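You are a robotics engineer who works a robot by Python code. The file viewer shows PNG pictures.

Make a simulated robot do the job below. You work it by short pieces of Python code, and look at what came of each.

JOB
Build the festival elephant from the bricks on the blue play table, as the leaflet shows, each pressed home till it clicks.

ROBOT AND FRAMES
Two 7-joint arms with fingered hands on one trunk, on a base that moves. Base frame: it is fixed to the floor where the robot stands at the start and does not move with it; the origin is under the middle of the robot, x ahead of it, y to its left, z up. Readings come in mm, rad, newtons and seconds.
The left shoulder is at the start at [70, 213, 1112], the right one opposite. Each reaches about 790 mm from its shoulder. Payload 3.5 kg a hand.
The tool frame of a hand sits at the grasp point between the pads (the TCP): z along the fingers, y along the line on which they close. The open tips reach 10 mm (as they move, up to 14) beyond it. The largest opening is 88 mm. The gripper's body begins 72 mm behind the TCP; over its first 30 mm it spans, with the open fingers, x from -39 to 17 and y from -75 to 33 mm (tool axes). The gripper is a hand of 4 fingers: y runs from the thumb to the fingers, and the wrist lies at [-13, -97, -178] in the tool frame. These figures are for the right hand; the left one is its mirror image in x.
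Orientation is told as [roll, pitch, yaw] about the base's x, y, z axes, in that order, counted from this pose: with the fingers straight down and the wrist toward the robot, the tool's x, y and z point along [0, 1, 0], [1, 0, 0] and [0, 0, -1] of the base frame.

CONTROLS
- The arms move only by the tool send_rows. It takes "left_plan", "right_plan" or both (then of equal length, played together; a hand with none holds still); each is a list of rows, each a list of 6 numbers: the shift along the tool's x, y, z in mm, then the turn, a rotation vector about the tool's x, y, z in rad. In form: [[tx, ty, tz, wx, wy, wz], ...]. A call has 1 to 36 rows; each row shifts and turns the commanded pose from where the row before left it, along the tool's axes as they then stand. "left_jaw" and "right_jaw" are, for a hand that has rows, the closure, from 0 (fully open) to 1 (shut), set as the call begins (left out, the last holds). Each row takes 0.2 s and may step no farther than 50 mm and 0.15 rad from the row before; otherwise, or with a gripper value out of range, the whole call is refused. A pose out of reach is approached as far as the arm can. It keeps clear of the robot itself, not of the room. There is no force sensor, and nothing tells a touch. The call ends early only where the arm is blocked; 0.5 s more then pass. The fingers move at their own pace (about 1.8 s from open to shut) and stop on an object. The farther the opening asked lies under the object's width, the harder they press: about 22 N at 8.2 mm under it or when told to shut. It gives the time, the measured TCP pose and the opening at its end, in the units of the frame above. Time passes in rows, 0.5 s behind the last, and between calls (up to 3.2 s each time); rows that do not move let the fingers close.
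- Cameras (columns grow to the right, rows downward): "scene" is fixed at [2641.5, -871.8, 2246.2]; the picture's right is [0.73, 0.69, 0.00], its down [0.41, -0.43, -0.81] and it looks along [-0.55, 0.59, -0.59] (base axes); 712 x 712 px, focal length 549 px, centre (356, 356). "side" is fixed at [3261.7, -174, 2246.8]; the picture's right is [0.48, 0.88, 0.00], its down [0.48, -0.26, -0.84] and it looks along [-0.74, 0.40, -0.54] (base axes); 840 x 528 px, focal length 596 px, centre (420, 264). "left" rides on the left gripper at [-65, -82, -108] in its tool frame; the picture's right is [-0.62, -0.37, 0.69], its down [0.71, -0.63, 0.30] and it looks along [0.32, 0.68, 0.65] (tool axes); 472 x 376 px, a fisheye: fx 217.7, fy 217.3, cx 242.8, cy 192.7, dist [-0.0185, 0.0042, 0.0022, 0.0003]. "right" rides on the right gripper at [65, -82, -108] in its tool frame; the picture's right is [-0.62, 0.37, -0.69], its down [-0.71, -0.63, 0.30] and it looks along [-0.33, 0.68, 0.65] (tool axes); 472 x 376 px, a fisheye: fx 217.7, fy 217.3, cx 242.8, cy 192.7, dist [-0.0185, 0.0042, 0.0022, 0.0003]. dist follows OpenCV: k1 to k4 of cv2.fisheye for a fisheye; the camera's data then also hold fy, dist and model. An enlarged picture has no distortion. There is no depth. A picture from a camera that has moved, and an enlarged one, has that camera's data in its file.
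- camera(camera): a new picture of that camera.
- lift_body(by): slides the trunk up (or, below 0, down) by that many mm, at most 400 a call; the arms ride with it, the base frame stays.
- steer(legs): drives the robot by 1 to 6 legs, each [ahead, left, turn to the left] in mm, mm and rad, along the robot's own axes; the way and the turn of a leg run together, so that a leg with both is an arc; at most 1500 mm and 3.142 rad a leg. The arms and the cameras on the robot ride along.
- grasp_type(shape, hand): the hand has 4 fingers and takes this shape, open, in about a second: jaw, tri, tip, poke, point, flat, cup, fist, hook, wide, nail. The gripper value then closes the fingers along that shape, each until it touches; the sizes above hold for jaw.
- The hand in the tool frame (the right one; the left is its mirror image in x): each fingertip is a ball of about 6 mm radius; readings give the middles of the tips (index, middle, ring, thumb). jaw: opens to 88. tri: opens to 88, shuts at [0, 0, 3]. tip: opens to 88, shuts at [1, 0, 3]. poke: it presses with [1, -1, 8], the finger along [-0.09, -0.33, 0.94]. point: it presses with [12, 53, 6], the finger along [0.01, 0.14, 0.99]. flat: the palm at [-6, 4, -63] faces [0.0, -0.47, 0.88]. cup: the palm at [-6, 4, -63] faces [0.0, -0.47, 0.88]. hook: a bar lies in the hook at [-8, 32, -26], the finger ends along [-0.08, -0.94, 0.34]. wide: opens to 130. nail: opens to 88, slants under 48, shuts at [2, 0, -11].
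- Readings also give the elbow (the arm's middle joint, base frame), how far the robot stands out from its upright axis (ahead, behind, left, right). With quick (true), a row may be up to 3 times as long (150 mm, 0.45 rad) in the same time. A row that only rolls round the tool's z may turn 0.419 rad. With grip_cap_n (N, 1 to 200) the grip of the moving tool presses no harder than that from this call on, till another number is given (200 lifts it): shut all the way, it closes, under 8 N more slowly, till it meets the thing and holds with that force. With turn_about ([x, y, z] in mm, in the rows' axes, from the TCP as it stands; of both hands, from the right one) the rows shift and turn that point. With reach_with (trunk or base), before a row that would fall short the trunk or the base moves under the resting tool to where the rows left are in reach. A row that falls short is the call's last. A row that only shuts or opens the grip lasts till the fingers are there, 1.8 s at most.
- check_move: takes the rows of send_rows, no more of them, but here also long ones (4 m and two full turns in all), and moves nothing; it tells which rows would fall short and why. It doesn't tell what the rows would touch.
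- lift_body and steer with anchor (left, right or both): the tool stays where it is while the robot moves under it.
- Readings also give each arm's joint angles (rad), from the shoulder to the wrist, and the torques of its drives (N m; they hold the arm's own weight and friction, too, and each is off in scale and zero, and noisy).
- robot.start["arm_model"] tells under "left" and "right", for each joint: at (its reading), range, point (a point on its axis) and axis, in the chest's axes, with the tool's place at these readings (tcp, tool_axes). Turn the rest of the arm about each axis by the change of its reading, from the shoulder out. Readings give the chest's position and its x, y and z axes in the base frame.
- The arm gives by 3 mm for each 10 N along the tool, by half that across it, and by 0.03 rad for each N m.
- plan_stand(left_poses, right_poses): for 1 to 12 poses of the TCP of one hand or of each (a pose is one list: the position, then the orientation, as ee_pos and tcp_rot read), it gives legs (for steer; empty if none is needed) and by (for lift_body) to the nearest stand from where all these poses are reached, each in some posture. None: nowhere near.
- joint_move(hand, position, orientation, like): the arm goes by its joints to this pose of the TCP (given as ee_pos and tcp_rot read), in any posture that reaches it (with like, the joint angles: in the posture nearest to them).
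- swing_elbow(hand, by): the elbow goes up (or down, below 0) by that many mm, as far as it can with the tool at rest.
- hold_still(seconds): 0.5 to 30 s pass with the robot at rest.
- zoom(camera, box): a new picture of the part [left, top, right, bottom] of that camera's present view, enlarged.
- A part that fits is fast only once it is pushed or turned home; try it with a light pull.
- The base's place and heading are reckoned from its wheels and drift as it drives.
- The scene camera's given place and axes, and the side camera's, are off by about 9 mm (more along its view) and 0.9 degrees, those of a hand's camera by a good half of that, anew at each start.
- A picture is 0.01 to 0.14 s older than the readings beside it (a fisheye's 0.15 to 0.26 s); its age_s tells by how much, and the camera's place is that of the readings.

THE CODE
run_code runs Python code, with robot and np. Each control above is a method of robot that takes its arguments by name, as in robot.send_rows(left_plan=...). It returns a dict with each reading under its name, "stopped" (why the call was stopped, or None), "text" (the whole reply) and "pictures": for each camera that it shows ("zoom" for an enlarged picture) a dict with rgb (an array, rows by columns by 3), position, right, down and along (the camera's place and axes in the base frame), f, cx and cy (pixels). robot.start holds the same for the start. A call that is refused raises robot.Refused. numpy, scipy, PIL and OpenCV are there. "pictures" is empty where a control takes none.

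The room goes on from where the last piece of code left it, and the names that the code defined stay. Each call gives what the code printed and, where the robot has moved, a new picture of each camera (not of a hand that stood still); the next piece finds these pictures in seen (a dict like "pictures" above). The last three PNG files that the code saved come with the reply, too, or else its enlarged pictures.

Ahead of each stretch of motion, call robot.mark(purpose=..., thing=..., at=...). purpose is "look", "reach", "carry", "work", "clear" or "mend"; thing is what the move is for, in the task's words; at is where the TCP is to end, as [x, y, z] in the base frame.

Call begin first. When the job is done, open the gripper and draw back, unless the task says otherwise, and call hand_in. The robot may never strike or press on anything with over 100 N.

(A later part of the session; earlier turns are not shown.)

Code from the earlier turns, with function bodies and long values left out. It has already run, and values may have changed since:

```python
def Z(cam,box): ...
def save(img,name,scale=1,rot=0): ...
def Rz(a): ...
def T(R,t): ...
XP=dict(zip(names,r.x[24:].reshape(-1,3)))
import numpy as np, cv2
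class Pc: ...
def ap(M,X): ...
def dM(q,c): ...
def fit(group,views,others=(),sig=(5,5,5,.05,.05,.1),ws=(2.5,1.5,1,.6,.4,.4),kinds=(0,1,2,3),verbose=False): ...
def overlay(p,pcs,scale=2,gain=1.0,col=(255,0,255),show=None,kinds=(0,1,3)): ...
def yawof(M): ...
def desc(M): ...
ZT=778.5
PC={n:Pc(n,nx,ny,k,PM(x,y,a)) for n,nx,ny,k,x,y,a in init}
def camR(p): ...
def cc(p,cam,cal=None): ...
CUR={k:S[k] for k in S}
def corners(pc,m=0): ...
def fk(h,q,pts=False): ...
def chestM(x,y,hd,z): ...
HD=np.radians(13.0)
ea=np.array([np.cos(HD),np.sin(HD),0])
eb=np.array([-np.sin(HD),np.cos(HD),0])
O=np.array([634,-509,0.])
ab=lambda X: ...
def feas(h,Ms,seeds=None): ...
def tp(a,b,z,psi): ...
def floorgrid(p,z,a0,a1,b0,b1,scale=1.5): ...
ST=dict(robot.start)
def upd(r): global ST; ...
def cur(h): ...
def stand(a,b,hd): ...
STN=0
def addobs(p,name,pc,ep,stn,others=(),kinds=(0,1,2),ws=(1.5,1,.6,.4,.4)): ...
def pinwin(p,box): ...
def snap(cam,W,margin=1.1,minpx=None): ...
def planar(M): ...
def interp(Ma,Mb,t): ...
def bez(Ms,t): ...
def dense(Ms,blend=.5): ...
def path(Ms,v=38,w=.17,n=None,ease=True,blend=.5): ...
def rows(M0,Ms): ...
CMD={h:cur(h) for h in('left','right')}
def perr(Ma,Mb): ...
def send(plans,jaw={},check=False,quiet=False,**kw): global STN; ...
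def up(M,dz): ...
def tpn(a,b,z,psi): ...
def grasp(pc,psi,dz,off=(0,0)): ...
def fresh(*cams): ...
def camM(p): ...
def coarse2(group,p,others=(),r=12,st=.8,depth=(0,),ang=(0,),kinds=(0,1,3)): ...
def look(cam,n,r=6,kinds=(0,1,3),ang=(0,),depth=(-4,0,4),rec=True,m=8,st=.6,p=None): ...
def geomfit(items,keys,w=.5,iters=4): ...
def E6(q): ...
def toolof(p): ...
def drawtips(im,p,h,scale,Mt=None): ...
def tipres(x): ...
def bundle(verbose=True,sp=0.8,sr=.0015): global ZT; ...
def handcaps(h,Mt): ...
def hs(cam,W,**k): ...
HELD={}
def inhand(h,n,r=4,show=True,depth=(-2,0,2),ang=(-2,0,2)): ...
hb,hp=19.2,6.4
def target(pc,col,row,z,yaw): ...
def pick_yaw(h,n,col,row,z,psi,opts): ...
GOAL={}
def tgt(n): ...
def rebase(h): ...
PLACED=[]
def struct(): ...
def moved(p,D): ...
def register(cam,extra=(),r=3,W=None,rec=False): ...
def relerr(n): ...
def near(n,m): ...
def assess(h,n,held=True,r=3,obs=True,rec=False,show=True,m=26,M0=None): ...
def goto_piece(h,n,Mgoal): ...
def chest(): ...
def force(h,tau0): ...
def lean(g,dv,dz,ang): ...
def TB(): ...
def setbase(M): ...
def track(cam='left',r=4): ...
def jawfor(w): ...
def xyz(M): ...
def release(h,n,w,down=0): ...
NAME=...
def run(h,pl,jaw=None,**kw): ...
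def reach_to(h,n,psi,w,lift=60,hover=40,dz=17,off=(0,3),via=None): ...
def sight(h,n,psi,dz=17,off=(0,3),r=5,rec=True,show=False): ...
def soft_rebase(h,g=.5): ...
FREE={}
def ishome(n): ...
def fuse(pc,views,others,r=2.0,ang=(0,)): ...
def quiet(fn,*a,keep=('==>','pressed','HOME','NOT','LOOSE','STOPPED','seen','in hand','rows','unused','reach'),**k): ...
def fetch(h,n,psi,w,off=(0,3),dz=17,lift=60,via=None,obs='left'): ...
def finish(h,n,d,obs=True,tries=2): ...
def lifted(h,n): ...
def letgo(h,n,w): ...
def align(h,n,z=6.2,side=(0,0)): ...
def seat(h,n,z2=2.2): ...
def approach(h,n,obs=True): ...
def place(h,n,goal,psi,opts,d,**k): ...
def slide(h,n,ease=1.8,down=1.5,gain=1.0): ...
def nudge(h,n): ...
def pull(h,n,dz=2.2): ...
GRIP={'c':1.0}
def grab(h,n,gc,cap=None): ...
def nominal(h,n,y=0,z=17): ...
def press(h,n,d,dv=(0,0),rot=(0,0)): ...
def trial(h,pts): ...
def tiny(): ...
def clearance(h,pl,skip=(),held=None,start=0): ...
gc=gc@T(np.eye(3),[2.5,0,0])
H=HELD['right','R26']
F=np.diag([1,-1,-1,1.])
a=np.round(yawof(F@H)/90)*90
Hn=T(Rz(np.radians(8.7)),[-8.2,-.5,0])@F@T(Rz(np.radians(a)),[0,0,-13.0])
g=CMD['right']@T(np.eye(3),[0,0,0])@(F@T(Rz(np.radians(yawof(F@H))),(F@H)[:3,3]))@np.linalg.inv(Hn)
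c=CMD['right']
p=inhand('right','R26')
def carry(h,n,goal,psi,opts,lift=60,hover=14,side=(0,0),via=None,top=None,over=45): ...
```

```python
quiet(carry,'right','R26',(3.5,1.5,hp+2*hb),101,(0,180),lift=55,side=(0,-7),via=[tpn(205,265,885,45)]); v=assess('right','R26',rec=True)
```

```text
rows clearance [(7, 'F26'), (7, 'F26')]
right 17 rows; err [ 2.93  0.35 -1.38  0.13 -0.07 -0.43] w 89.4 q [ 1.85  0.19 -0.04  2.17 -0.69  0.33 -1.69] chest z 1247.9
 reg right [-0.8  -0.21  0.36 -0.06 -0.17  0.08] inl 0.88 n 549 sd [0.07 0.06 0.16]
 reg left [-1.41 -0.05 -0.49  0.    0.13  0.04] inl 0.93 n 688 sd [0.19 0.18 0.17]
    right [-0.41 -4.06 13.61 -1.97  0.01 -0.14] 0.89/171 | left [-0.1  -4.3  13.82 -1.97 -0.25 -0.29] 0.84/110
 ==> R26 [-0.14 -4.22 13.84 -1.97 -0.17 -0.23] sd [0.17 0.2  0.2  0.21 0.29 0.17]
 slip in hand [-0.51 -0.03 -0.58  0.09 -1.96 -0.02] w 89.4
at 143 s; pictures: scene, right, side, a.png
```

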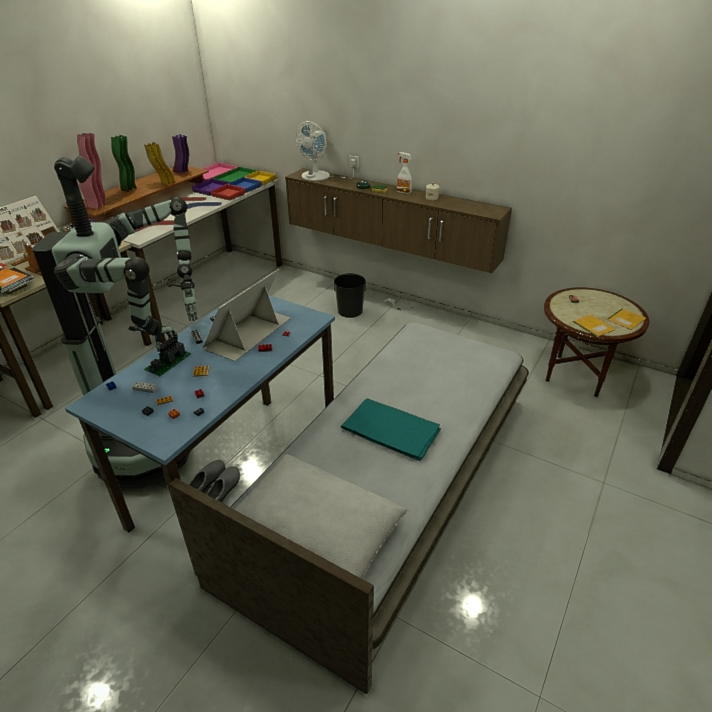

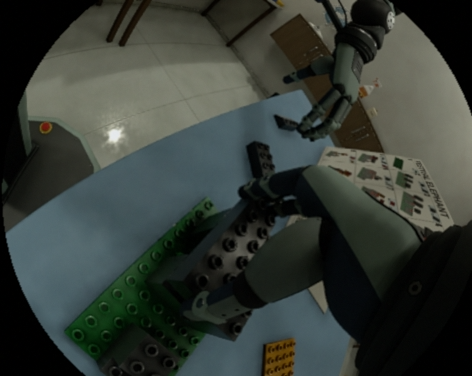

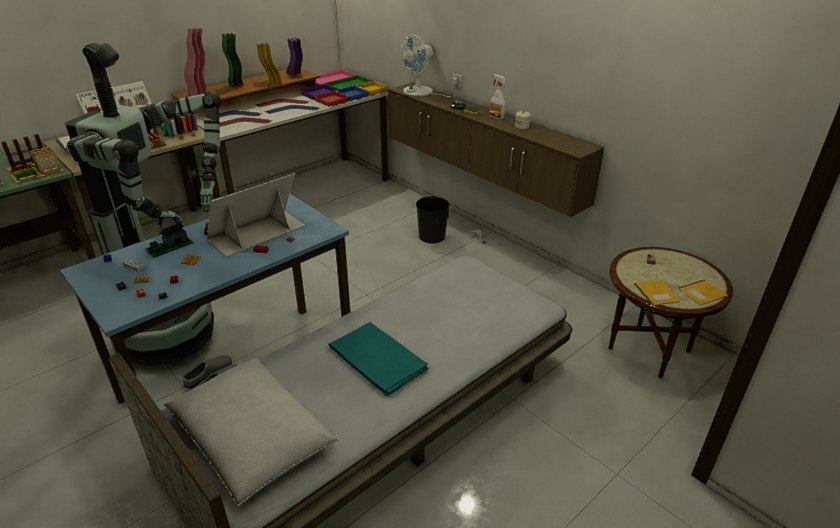

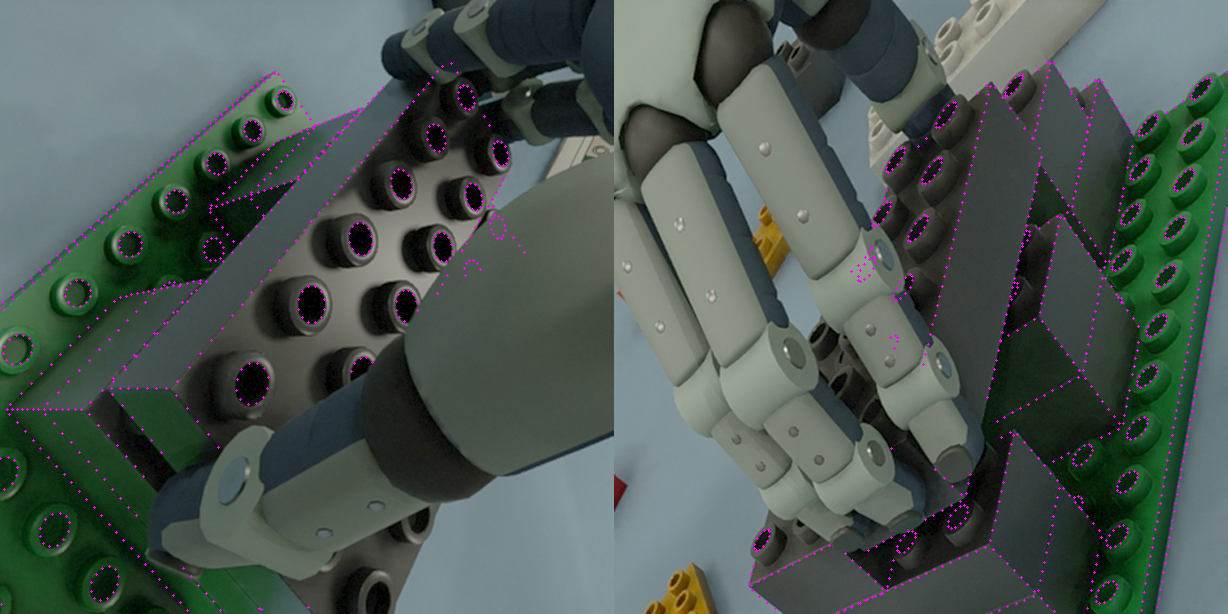

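```python
align('right','R26',z=7.0,side=(0,-1.0)); v=quiet(assess,'right','R26',show=False); e=relerr('R26')
if np.abs(e[:2]).max()<2 and e[2]>4.8:
    seat('right','R26'); v=quiet(assess,'right','R26')
```

```text
==> R26 [-0.02 -1.5   6.52  1.13 -0.05 -0.27]
 slip in hand [ 0.09  0.12 -0.28  0.26  1.25 -0.52] w 90.3
 ==> R26 [-1.67 -0.65  4.38 -0.02  0.24 -0.61]
 slip in hand [ 0.27 -2.14  0.12 -0.34 -0.41 -0.29] w 81.5
at 145 s; pictures: scene, right, side, a.png
```

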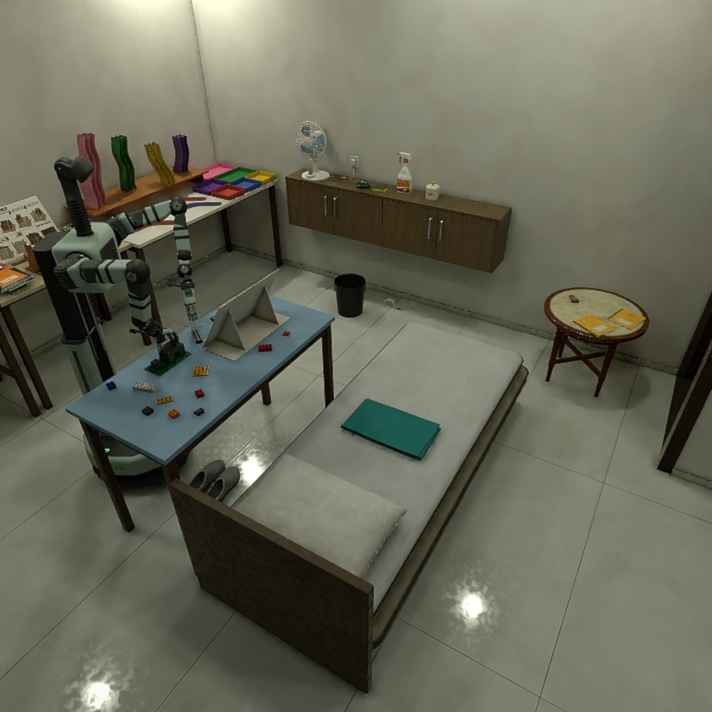

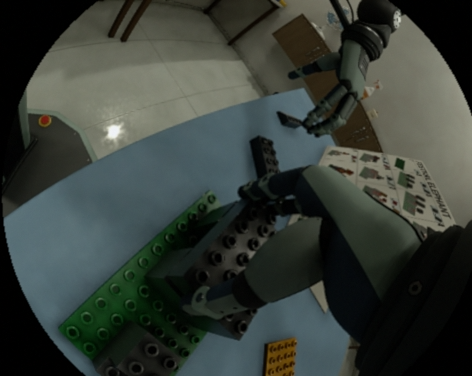

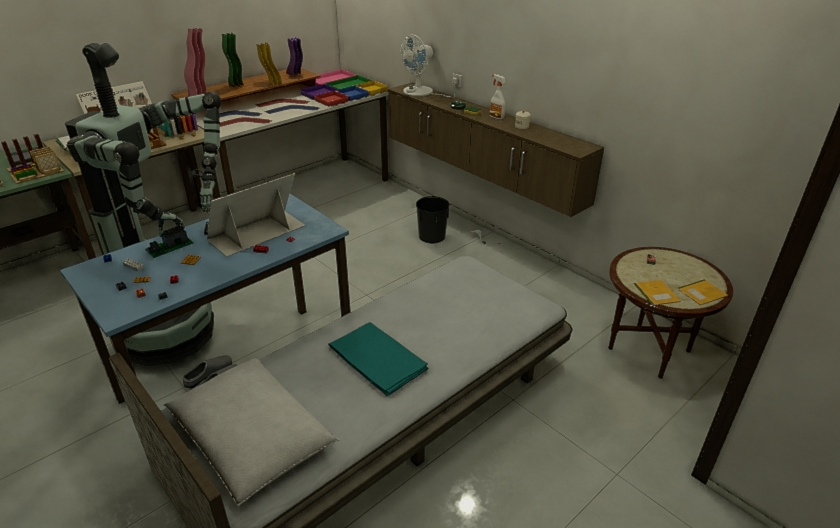

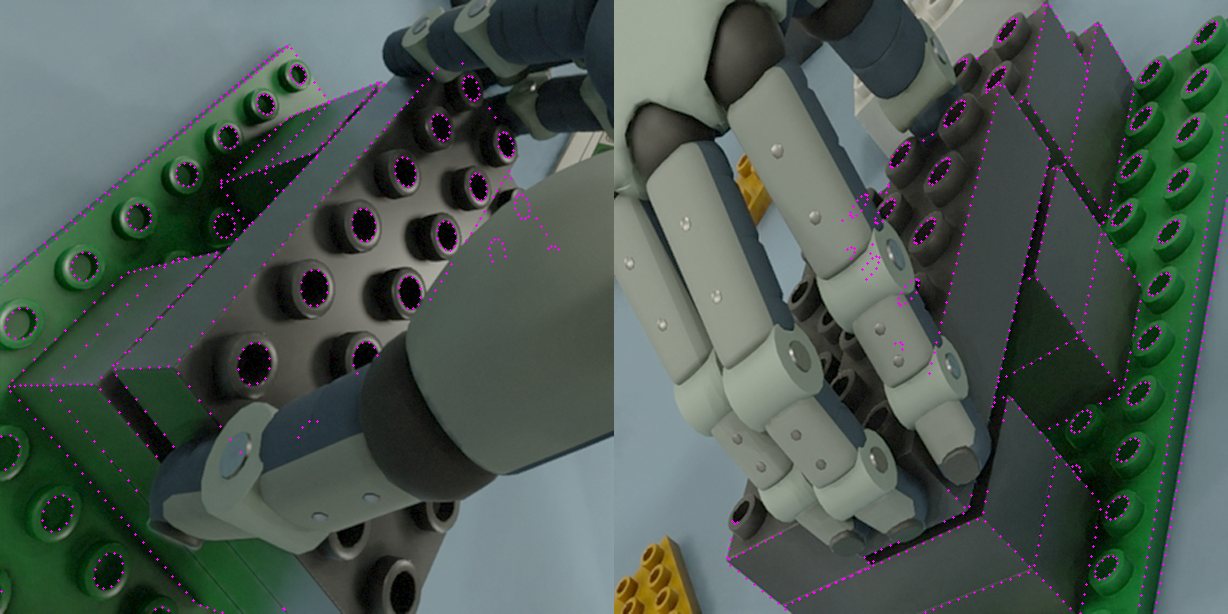

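```python
slide('right','R26',ease=1.6,down=1.6,gain=.9); v=quiet(assess,'right','R26'); print(ST['right_fingertips'])
```

```text
==> R26 [ 0.03  0.04  3.77 -0.46  0.17 -0.11]
 slip in hand [-0.2   0.62 -0.23 -0.14 -0.02 -0.17] w 90.5
[[4.4, 44.5, 3.6], [-9.5, 53.7, 1.8], [-24.3, 49.8, 0.5], [1.3, -50.9, 1.1]]
at 146 s; pictures: scene, right, side, a.png
```

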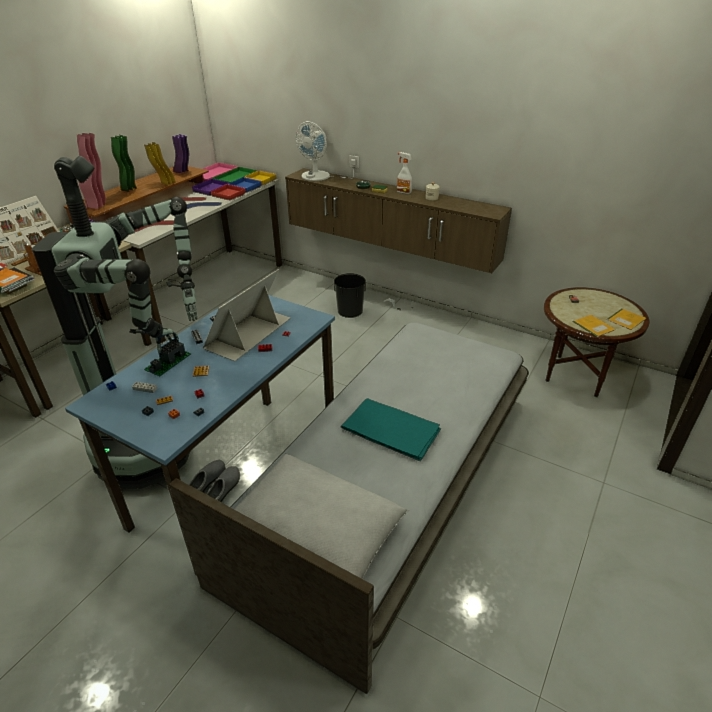

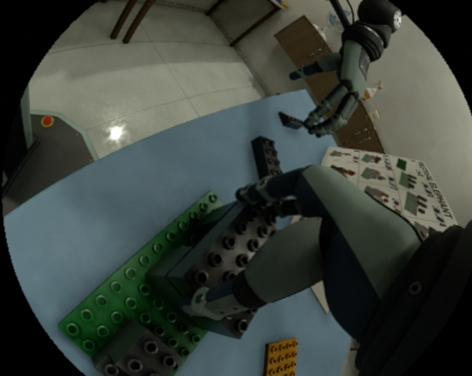

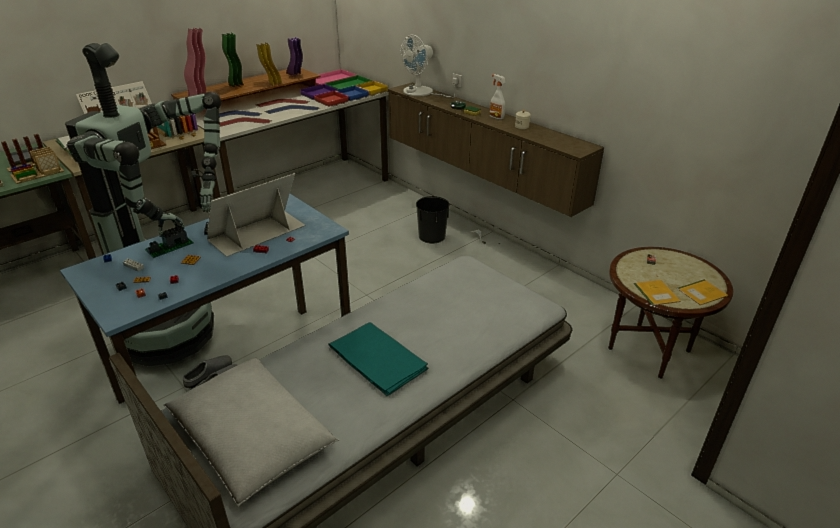

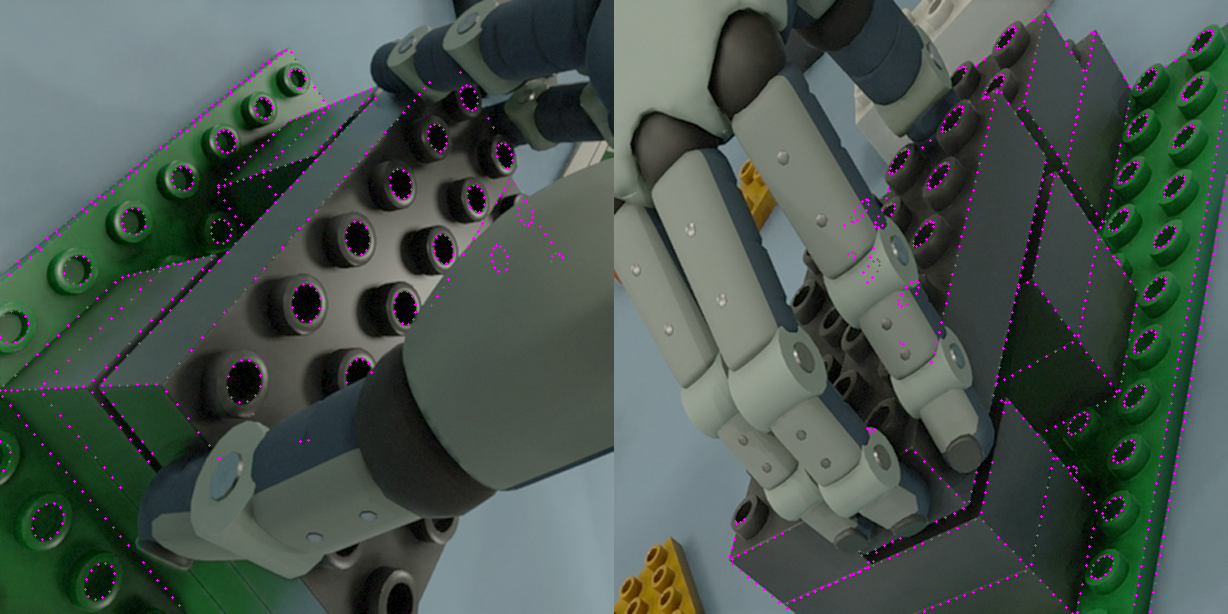

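```python
def press(h,n,d,dv=(0,0),rot=(0,0)):
    g=CMD[h]; B=PC['base'].M[:3,:3]; k=int(np.ceil(d/3.5)); tight=GRIP['c']<1
    robot.mark(purpose='work',thing='press the '+NAME[n]+' home',at=xyz(tgt(n)@np.linalg.inv(HELD.get((h,n),np.eye(4)))))
    pl=[dM(np.r_[B@[dv[0],dv[1],-d],B@np.radians([rot[0],rot[1],0])]*(i+1)/k,g[:3,3])@g for i in range(k)]
    send({h:([up(g,-.8),up(g,-1.6)] if tight else [])+pl},jaw={h:GRIP.get('tight',1.0)} if tight else {},quiet=True)
    print('pressed: give',cur(h)[:3,3]-CMD[h][:3,3]-FREE[h][1],'F',force(h,FREE[h][0]))
GRIP['tight']=1-74/130
ok=quiet(finish,'right','R26',18,tries=0); print(ST['right_fingertips'])
```

```text
==> R26 [ 0.05  0.07  3.76 -0.43  0.14 -0.13]
 slip in hand [-0.02  0.02 -0.01  0.03  0.03 -0.02] w 90.5
pressed: give [-1.51 -1.8   9.75] F [ -1.26   8.31 -26.38]
    (right unused) | left [ 1.65  3.25 -2.7  -0.36  1.47  1.31] 0.76/49
 ==> R26 [ 1.65  3.19 -2.73 -0.48  1.48  1.3 ]
 slip in hand [-3.71 -0.2   1.   -1.23  0.02  1.14] w 82.6
NOT HOME
[[6.2, 36.1, 6.3], [-11.0, 54.9, 0.9], [-24.2, 53.0, -1.3], [1.9, -48.3, 0.4]]
at 148 s; pictures: scene, right, side, a.png
```

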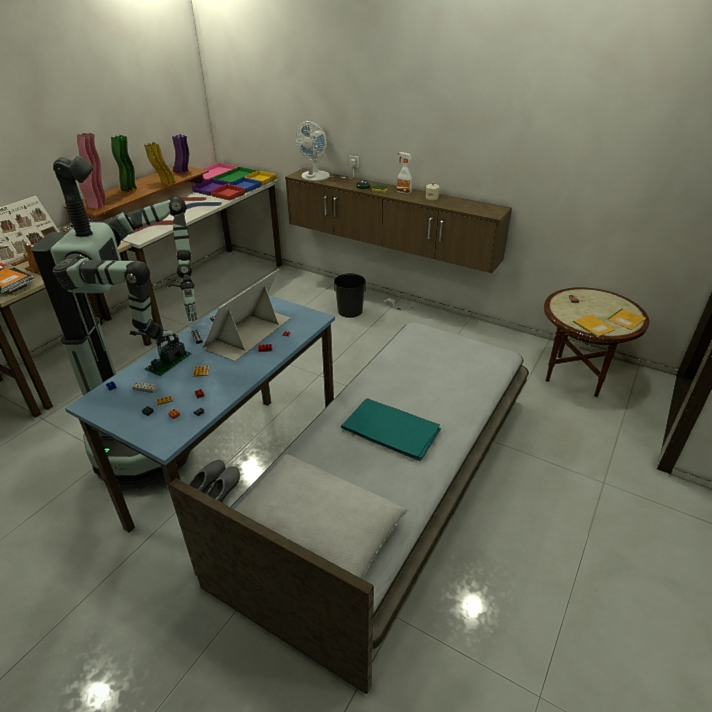

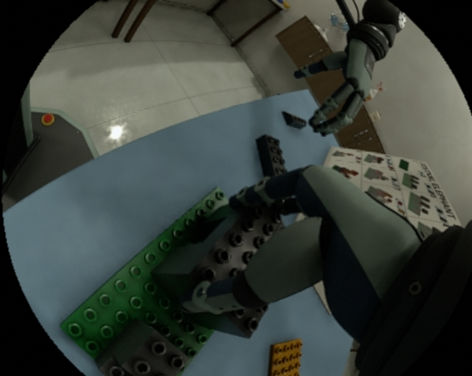

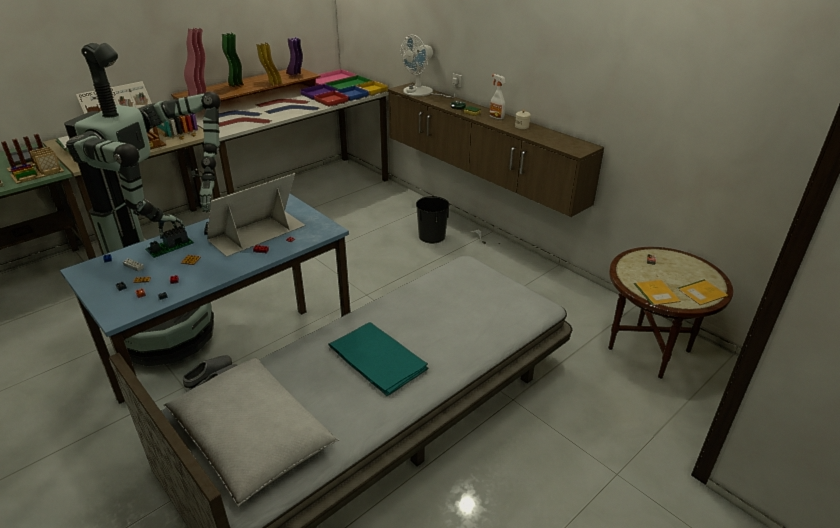

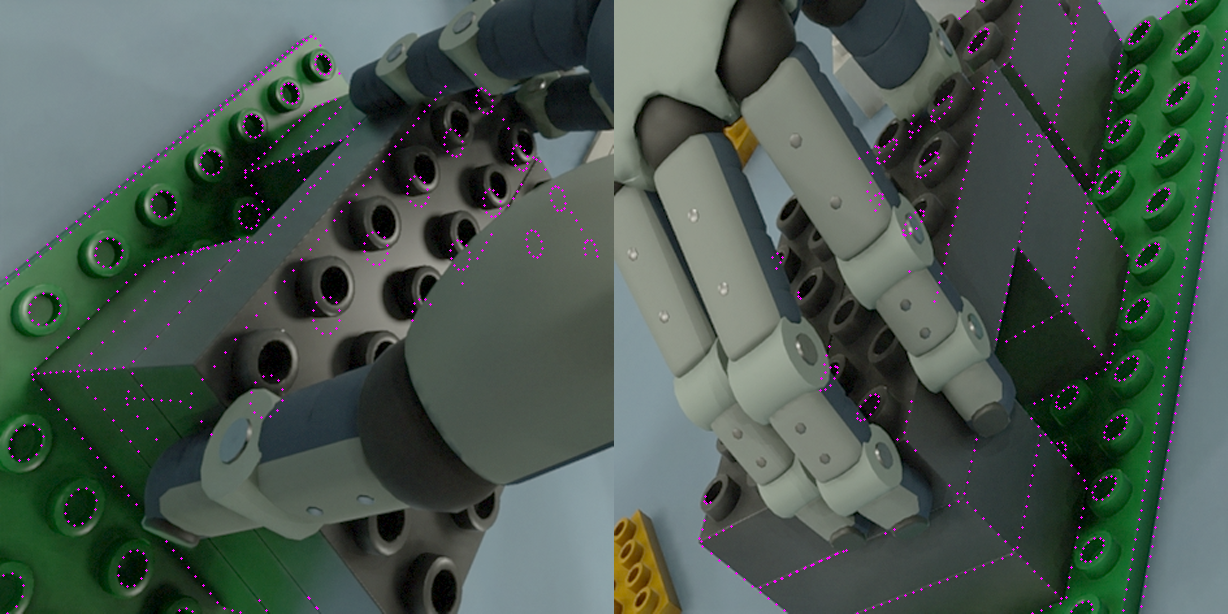

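```python
def finish(h,n,d,obs=True,tries=2):
    for i in range(tries+1):
        v=assess(h,n,show=False,obs=obs); e=relerr(n)
        if e[2]<3.95 and np.abs(e[:2]).max()<.75: break
        if i==tries or e[2]>6.5 or np.abs(e[:2]).max()>3: print('NOT SEATED'); save(np.hstack([overlay(x,struct()+[PC[n]],1.3,1.7) for x in v]),'a.png'); return False
        nudge(h,n)
    press(h,n,d); return verify(h,n,obs)
def verify(h,n,obs=True):
    v=assess(h,n,show=False,obs=obs,M0=up(tgt(n),1.0),r=2)
    if not ishome(n): print('NOT HOME'); save(np.hstack([overlay(x,struct()+[PC[n]],1.3,1.7) for x in v]),'a.png'); return False
    pull(h,n); v=assess(h,n,obs=obs,M0=up(tgt(n),1.0),r=2); print('HOME' if ishome(n) else 'CAME LOOSE'); return ishome(n)
ok=quiet(verify,'right','R26')
```

```text
==> R26 [-0.03  0.08  0.05  0.02  0.1  -0.06]
 slip in hand [ 2.65 -2.33  2.75  1.48  0.22 -1.34] w 82.6
 ==> R26 [ 0.12  1.21  0.72 -1.13  0.68  0.28]
 slip in hand [ 1.04  1.55 -3.76 -1.25 -0.85  0.35] w 81.2
CAME LOOSE
at 149 s; pictures: scene, right, side, a.png
```

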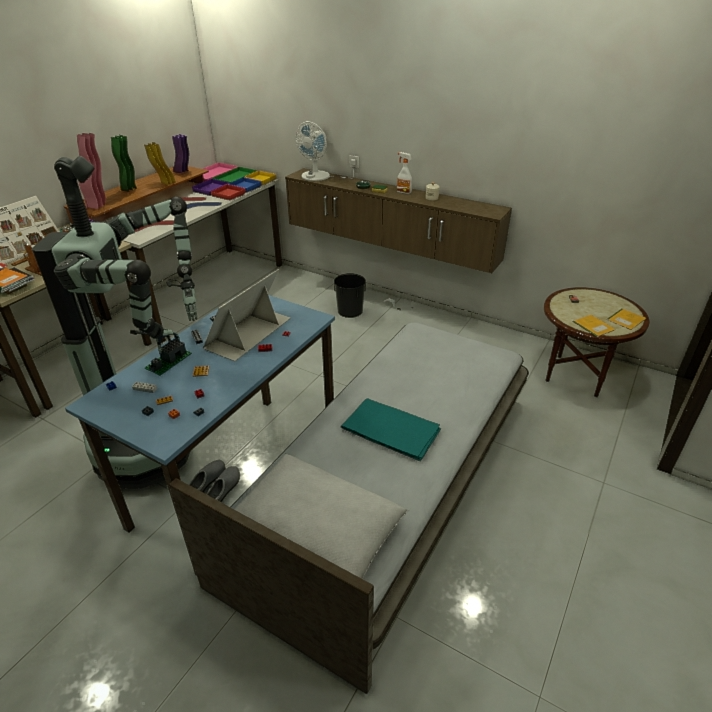

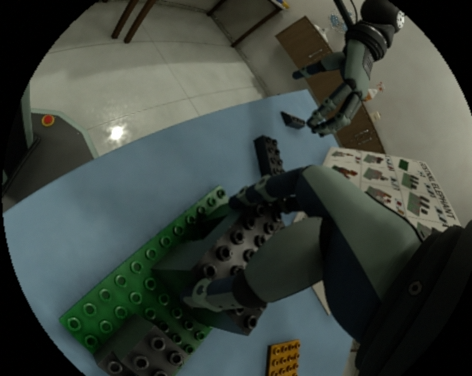

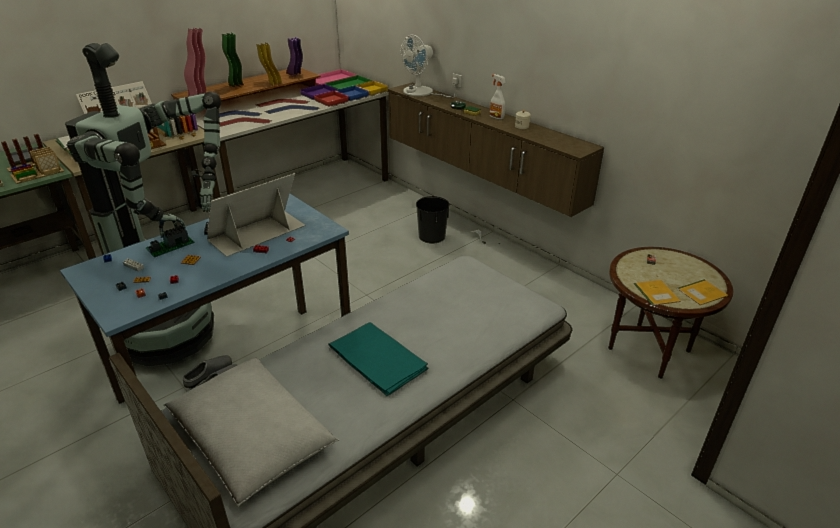

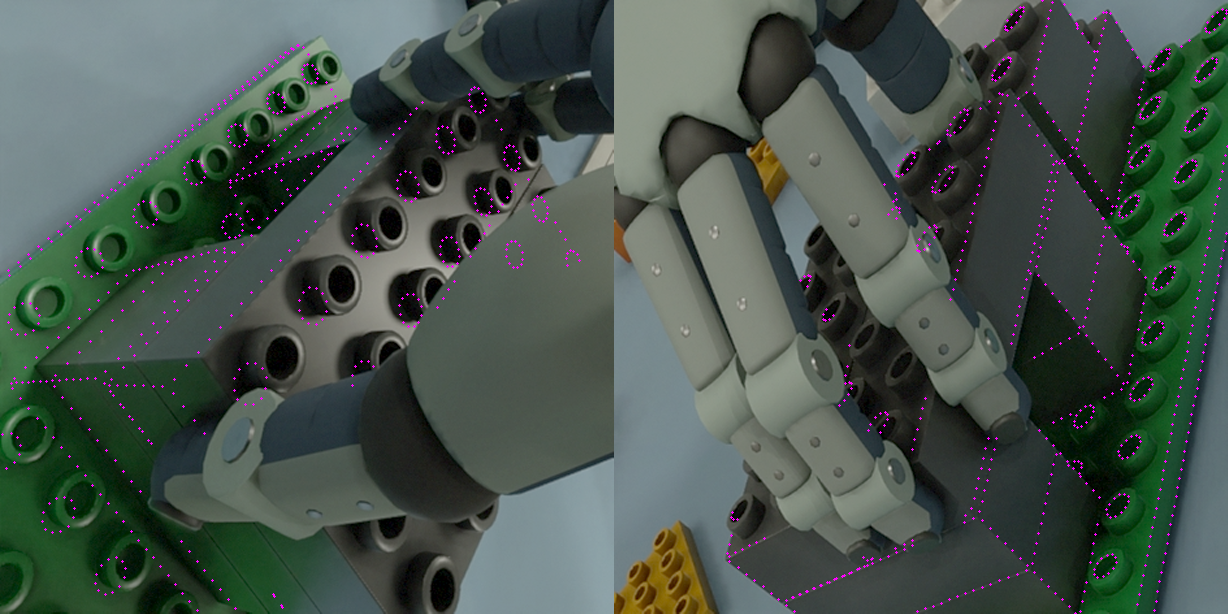

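```python
def register(cam,extra=(),r=4,W=None,rec=False):
    W=np.vstack([corners(s) for s in struct()]) if W is None else W
    p=hs(cam,W,margin=1.05); best=None
    for rr,dep,ang in((r,(-2,0,2),(0,)),(9,(-6,-3,0,3,6),(-2,-1,0,1,2))):
        grp=[Pc(s.name,s.nx,s.ny,s.kind,s.M.copy()) for s in struct()]
        coarse2(grp,p,extra,r=rr,st=.5,depth=dep,ang=ang)
        f=fit(grp,[p],extra,sig=(3,3,3,.02,.02,.02),ws=(1.5,1.2,.8,.5,.4,.35),kinds=(0,1))
        if best is None or f['inl']*f['n']>best[1]['inl']*best[1]['n']: best=(grp,f)
        if f['inl']>.8: break
    grp,f=best; D=PC['base'].M@np.linalg.inv(grp[0].M)
    if rec and f['inl']>.85:
        Cm=T(camR(p),p['position']); REGLOG.append((cam,STN,perr(grp[0].M,PC['base'].M)))
    print(' reg' if f['inl']>.75 else ' reg NOT GOOD',cam,perr(grp[0].M,PC['base'].M),'inl',round(f['inl'],2),'n',f['n'])
    return D,moved(p,D)
REGLOG=[]
v=assess('right','R26',M0=up(tgt('R26'),1.0),r=2); print(ishome('R26'))
```

```text
reg right [-4.27  4.03  0.94 -0.57  1.2  -0.83] inl 0.87 n 503
 reg left [-1.47  3.7   2.91 -0.22  0.74 -0.93] inl 0.94 n 642
    right [-0.21  0.34 -0.    0.13  0.2  -0.01] 0.88/145 | left [-0.2  -0.12 -0.03 -0.28 -0.04 -0.17] 0.90/94
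 ==> R26 [-0.08  0.17  0.03 -0.05  0.06 -0.08] sd [0.17 0.21 0.2  0.18 0.29 0.17]
 slip in hand [-0.93 -3.7   3.41  0.93 -0.43 -1.18] w 81.2
True
at 149 s; pictures: a.png
```

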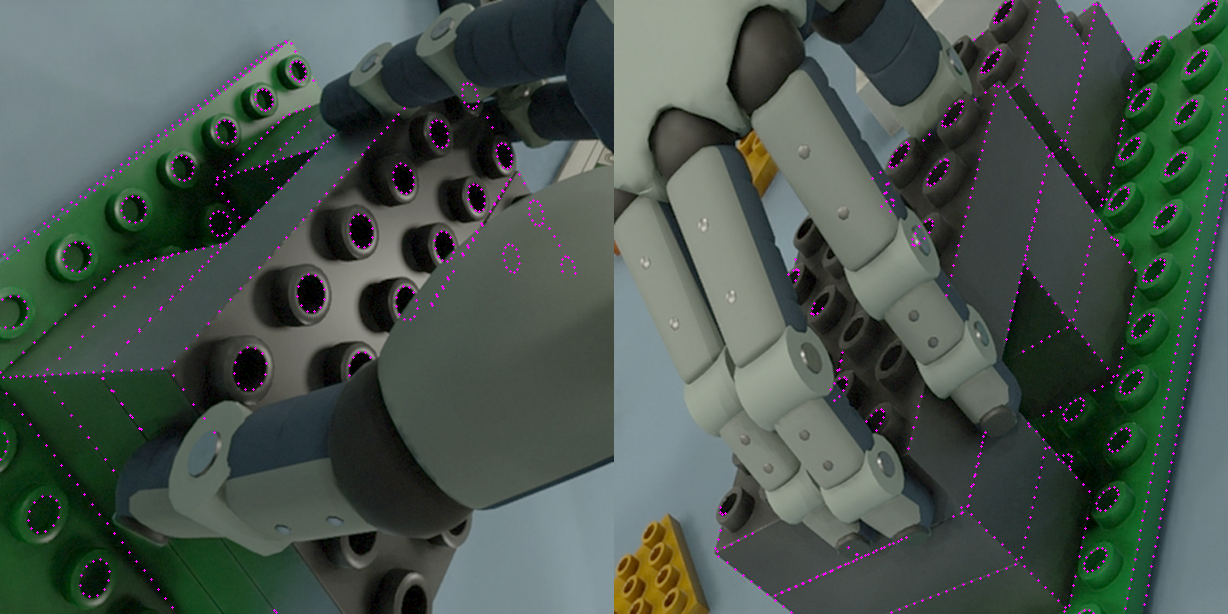

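```python
d=lifted('right','R26')+.3
robot.mark(purpose='clear',thing=NAME['R26'],at=xyz(up(CMD['right'],-d)))
send({'right':[up(CMD['right'],-d)]},quiet=True); send({'right':[CMD['right']]},jaw={'right':1-112/130},quiet=True)
PLACED.append('R26'); PC['R26'].M=tgt('R26'); HELD.pop(('right','R26'))
g=grasp(PC['b22'],91,17,(0,1)); c=CMD['right']; pl=path([c,up(c,55),up(g,75),up(g,42)]); print(clearance('right',pl))
robot.mark(purpose='reach',thing=NAME['b22'],at=xyz(g)); run('right',pl)
upd(robot.grasp_type(shape='tri',hand='right'))
track('left',r=6); gc=sight('right','b22',91,off=(0,1),show=True); print(perr(gc,CMD['right']))
```

```text
lifted [1.95 2.8 ]
[(4, 'R26'), (7, 'R26'), (21, 'R26'), (28, 'F26'), (31, 'F26'), (38, 'F26'), (64, 'F26'), (78, 'white'), (73, 'white'), (66, 'b22'), (61, 'b22'), (56, 'y24'), (46, 'y24')]
right 13 rows; err [ 0.2  -1.62 -0.05 -0.04 -0.07 -0.29] w 112.8 q [ 1.75  1.   -0.3   1.19 -0.91 -0.62 -1.61] chest z 1248.4
 reg left [-0.77  5.28 -1.24  0.06 -0.02 -1.12] inl 0.96 n 1084
seen b22 [ 898.11 -300.7   780.5    -0.16   -0.21   13.27] inl 0.97 n 141
[ -0.57   0.69 -42.88   0.07   0.12   0.62]
at 156 s; pictures: scene, right, side, s.png
```

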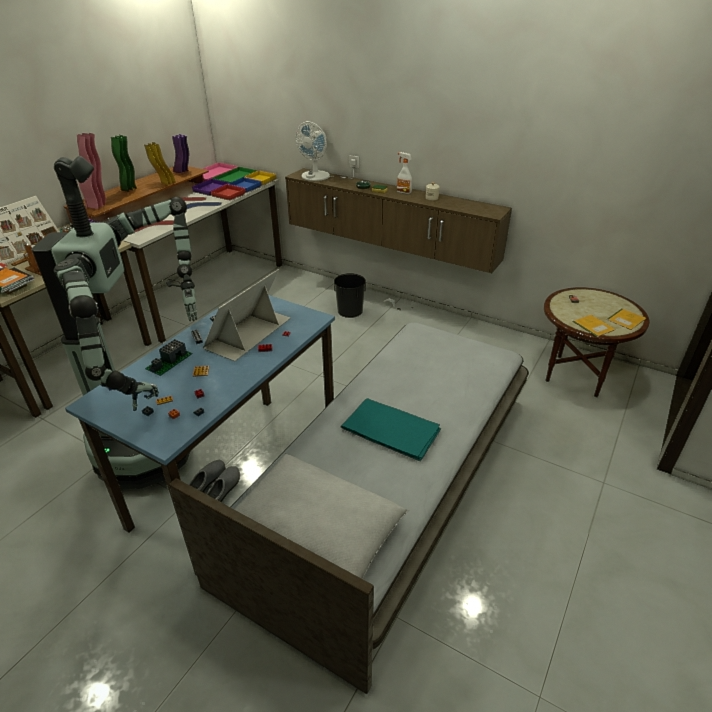

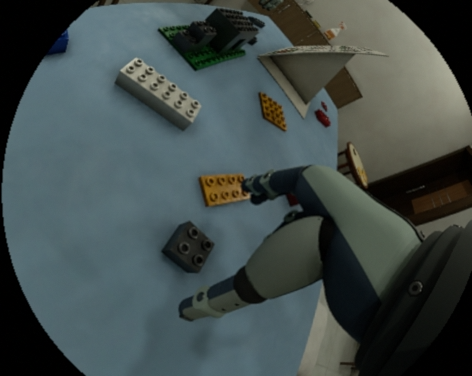

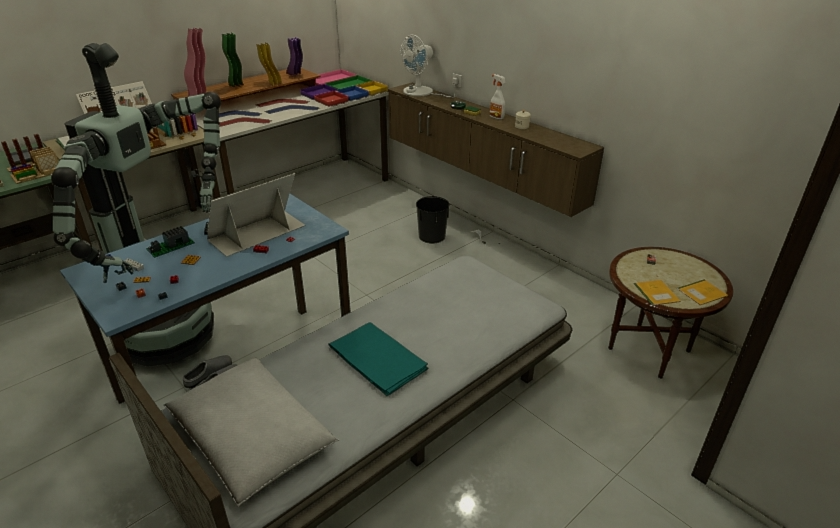

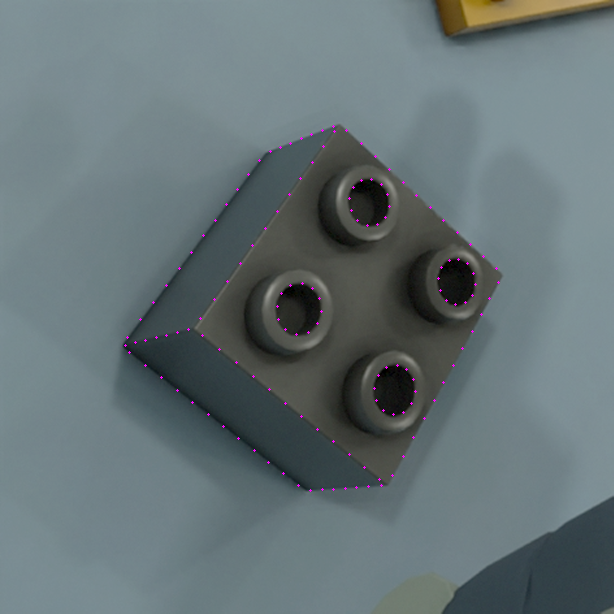

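```python
def inhand(h,n,r=4,depth=(-3,0,3),ang=(-3,0,3)):
    pc=PC[n]; Mt=toolof(cc(CUR[h],h))
    if (h,n) in HELD: pc.M=Mt@HELD[h,n]
    p=hs(h,corners(pc,7)); M0=pc.M.copy(); best=None
    for rr in(r,8):
        pc.M=M0.copy(); coarse2(pc,p,r=rr,st=.4,depth=depth,ang=ang)
        f=fit(pc,[p],sig=(3,3,3,.05,.05,.05),ws=(1.5,1.2,.8,.5,.35,.3,.3),kinds=(0,1,3))
        if best is None or f['inl']*f['n']>best[1]['inl']*best[1]['n']: best=(pc.M.copy(),f)
        if f['inl']>.85 and f['n']>85: break
    pc.M,f=best; HELD[h,n]=np.linalg.inv(Mt)@pc.M
    print('in hand',n,desc(np.diag([1,-1,-1,1.])@HELD[h,n]),'inl',round(f['inl'],2),'n',f['n'])
    return p
def grab(h,n,gc,cap=None,w=None,v=18):
    c=CMD[h]; mid=up(gc,(c[2,3]-gc[2,3])*.55)
    run(h,path([c,mid,gc],v=v),quiet=True,jaw=None if w is None else jawfor(w))
    send({h:[gc]},jaw={h:GRIP['c']},**({} if cap is None else dict(grip_cap_n=cap))); fresh(h); HELD.pop((h,n),None)
    return inhand(h,n)
def place(h,n,goal,psi,opts,d,**k):
    carry(h,n,goal,psi,opts,**k); assess(h,n,rec=True,show=False,r=4); e=relerr(n)
    assert np.abs(e[:2]).max()<7 and 8<e[2]<19 and np.abs(e[3:]).max()<6
    approach(h,n); seat(h,n); return finish(h,n,d,tries=2)
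GRIP.update(c=jawfor(23),tight=1.0)
quiet(grab,'right','b22',gc,w=48,v=11)
ok=quiet(place,'right','b22',(9.5,2.5,hp+2*hb),90,(0,90,180,-90),11,lift=85)
```

```text
right 1 rows; err [-0.23 -0.11  0.13 -0.14 -0.08 -0.45] w 26.5 q [ 1.46  1.02 -0.04  1.02 -0.9  -0.64 -1.6 ] chest z 1248.4
in hand b22 [ -0.45  -1.59 -16.39   0.11  -0.57 179.72] inl 0.92 n 102
rows clearance [(9, 'a22')]
right 12 rows; err [-0.82 -1.5   0.36  0.27  0.06  0.14] w 26.1 q [ 1.88  0.47 -0.27  2.25 -0.81  0.27 -1.86] chest z 1249.0
 ==> b22 [ 0.79 -1.83 16.31 -1.14  0.66  1.67]
 slip in hand [ 0.19  0.89 -0.41 -0.15 -1.06  1.31] w 26.1
 ==> b22 [ 1.37  1.35  5.1   0.2  -0.44  0.36]
 slip in hand [0.07 0.25 0.08 0.07 0.05 0.26] w 26.3
 ==> b22 [ 0.08  0.75  5.63 -0.06  0.08  0.02]
 slip in hand [-0.04 -0.08 -0.04 -0.15  0.02  0.13] w 26.3
 ==> b22 [-1.04 -0.7   4.12  0.15 -0.15 -1.07]
 slip in hand [ 0.12  0.07  0.37  0.37  0.15 -1.03] w 26.6
 ==> b22 [-0.01 -0.03  3.74 -0.42 -0.58 -0.28]
 slip in hand [ 0.04 -0.07  0.02  0.38 -0.44  0.2 ] w 27.4
pressed: give [-0.59 -0.21  5.42] F [  0.33   0.73 -12.97]
 ==> b22 [-0.14 -0.02 -0.06 -0.03  0.27 -0.06]
 slip in hand [-0.73  0.71  1.8  -0.63  0.4   0.31] w 25.3
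 ==> b22 [-0.13 -0.01 -0.05 -0.02  0.38 -0.03]
 slip in hand [ 0.14 -0.32 -1.49 -0.1   0.06 -0.23] w 24.7
HOME
at 169 s; pictures: scene, right, side, a.png
```

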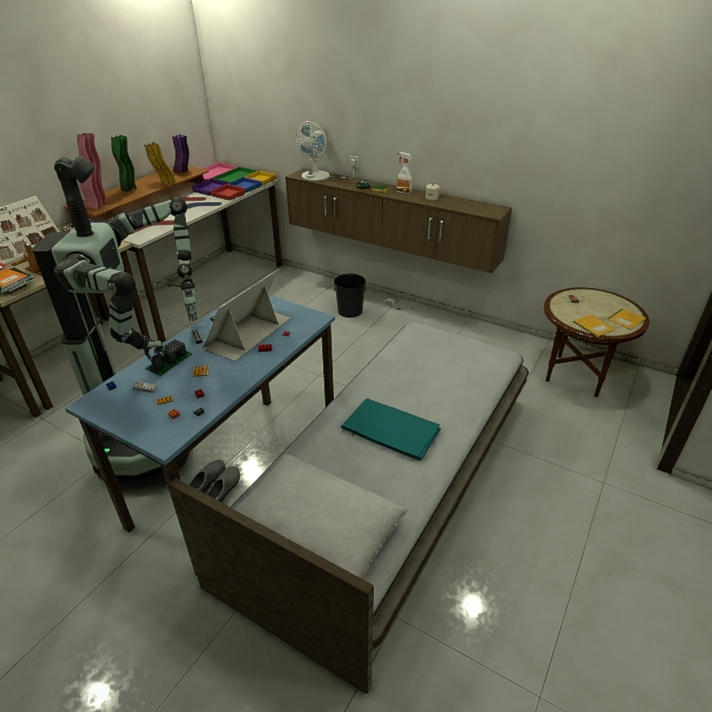

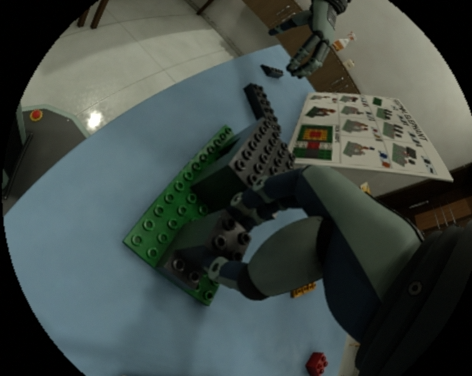

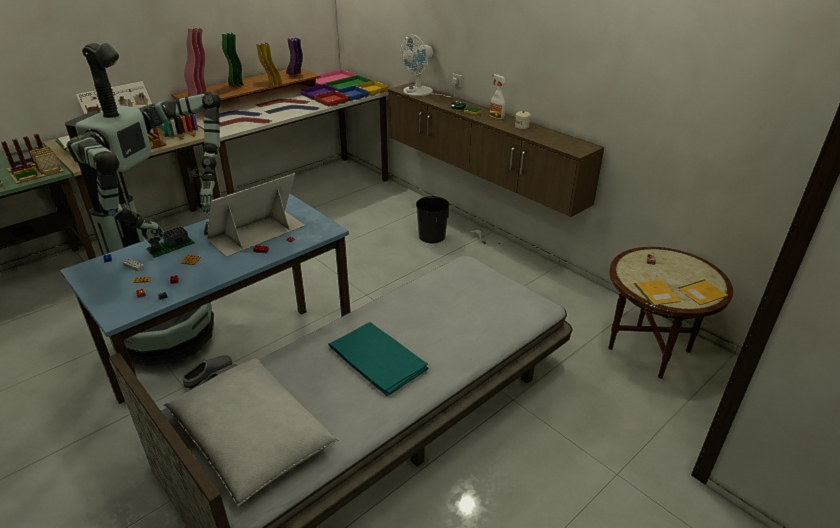

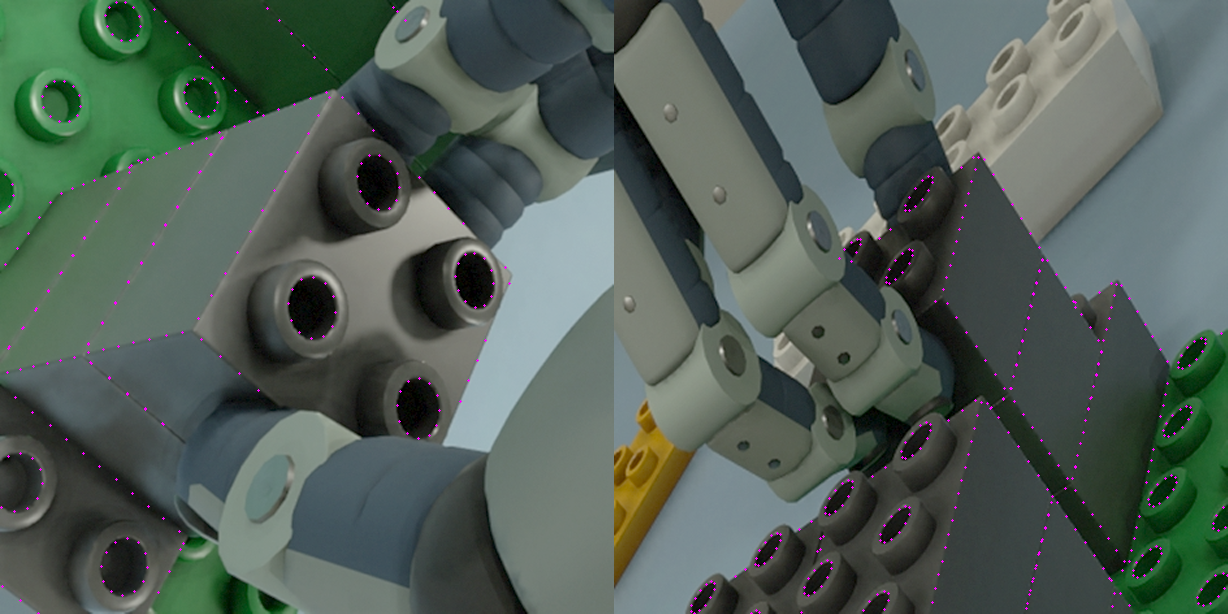

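```python
def ab3(X): return np.r_[ab(X),X[2]]
LF={k:ab3(XP[k]) for k in('lfBR','lfTR','lfTL','baseR','baseL','finR','finL','tFL','tFR')}
for k in LF: print(k,LF[k])
# point cloud of the leaflet stand in table coordinates
u_=np.linspace(0,1,30)[:,None,None]; v_=np.linspace(0,1,20)[None,:,None]
cloud=[(LF['lfBR']+u_*(LF['lfTL']-LF['lfTR'])+v_*(LF['lfTR']-LF['lfBR'])).reshape(-1,3)]
for f in('finR','finL'):
    t_=LF[f]; A_=np.array([LF['lfBR'][0],t_[1],781]);B_=np.array([LF['baseR'][0],t_[1],781])
    cloud.append(np.array([A_+s*(B_-A_)+w*(t_-A_) for s in np.linspace(0,1,14) for w in np.linspace(0,1,14) if s+w<=1.001]))
cloud=np.vstack(cloud); CL=O+cloud[:,:1]*ea+cloud[:,1:2]*eb+cloud[:,2:]*[0,0,1.]
from scipy.spatial import cKDTree
KD=cKDTree(CL)
def armclear(h,C,M,Pt):
    sx=1 if h=='right' else -1; W=ap(C,Pt); L=np.linspace(0,1,8)[:,None]
    segs=[(W[1],W[3],50),(W[3],W[4],45),(W[4],W[5],38),(W[5],ap(M,[-10*sx,-30,-95]),36),(ap(M,[-10*sx,-30,-95]),ap(M,[-8*sx,25,-55]),28),(ap(M,[-8*sx,25,-55]),ap(M,[0,48,-5]),12),(ap(M,[65*sx,-82,-108]),ap(M,[20*sx,-65,-125]),22)]
    return min(KD.query(a+L*(b-a))[0].min()-r for a,b,r in segs)
SD=[[2.7,.3,.5,1.9,.6,-.2,0],[2.2,1.0,.8,1.5,.5,0,0],[1.5,1.5,1.3,1.5,0,0,0],[1.6,.8,-.1,1.2,-.6,0,-1],[1.5,1.8,-.5,1.5,-.8,.5,-1],[1.5,.2,.3,1.3,.6,.5,1]]
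def evalpose(h,C,M):
    ok,q,oks=feas(h,[np.linalg.inv(C)@M],seeds=SD); out=[]
    for qq,o in zip(q[0],oks[0]):
        if o: out.append((round(armclear(h,C,M,fk(h,qq,True)[1])),np.round(qq,1).tolist()))
    return sorted(out,reverse=True)
for th in(-90,-60,-40,-20,0,20):
  for cz in(1150,1250):
    c=O+ea*360+eb*1370; C=chestM(c[0],c[1],HD+np.radians(th),cz); row=[]
    for h,a_,b_,ps in(('right',435,736,-142),('left',435,736,-142),('right',440,888,-161),('right',440,888,-71),('left',440,888,-161),('left',440,888,-71)):
        r_=evalpose(h,C,tp(a_,b_,ZT+15,ps)); row.append([x[0] for x in r_])
    print(th,cz,row)
zb=cc(Z('scene',[230,230,480,480]),'scene'); im=floorgrid(zb,0,-600,900,900,2200,1.4); save(im,'a.png')
```

```text
lfBR [183.82 591.2  783.47]
lfTR [ 332.17  593.79 1043.92]
lfTL [ 328.71 1011.58 1043.88]
baseR [373.75 594.83 780.86]
baseL [ 368.41 1013.75  779.52]
finR [308.36 674.86 988.35]
finL [299.67 931.02 984.44]
tFL [ 550.81 1145.17  778.41]
tFR [564.06   8.4  779.12]
-90 1150 [[], [31, 31, 31, 31, 31, 31], [], [3, 3, 2, -5, -29], [52, 52, 52, 52, 52, 52], [4, 4, 4, 4, 4]]
-90 1250 [[], [31, 31, 31, 31, 31, 31], [], [2, 2, -7, -8, -38], [52, 52, 52, 52, 52, 52], [4, 4, 4, 4, 4]]
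-60 1150 [[31, 31, 31, 31, 31, 31], [], [47, 47, 47, 47, 47], [39, 32, 28, 15, -22], [52, 52, 52, 52, 52], [4, 4, 4, 4, 4]]
-60 1250 [[31, 31, 31, 31, 25], [], [47, 47, 47, 47, 47], [44, 34, 13, 10, -29, -31], [], [4, 4, 4, 4, 4]]
-40 1150 [[31, 31, 31, 31, 31, 31], [], [47, 47, 47, 47, 47, 47], [47, 47, 44, 29, 23, -15], [], []]
-40 1250 [[31, 31, 31, 31, 31, 31], [], [47, 47, 47, 47, 47], [47, 47, 16, 10, -26, -35], [], []]
-20 1150 [[31, 31, 31, 31, 31], [], [47, 47, 47, 47, 47], [], [], []]
-20 1250 [[31, 31, 31, 31, 31, 31], [], [47, 47, 47, 47, 47], [47, -2, -6, -34, -35, -35], [], []]
0 1150 [[31, 31, 31, 31, 31, 31], [], [47, 47, 47, 47, 47, 47], [], [], []]
0 1250 [[31, 31, 31, 31, 31, 31], [], [47, 47, 47, 47, 47], [47, -14, -17, -17, -35, -35], [], []]
20 1150 [[31, 31, 31, 31, 31, 31], [], [47, 47, 47, 47, 47], [47, -15, -16], [], []]
20 1250 [[31, 31, 31, 31, 31, 31], [], [47, 47, 47, 47, 47], [47, -6, -14, -16, -18, -18], [], []]
at 169 s; pictures: a.png
```

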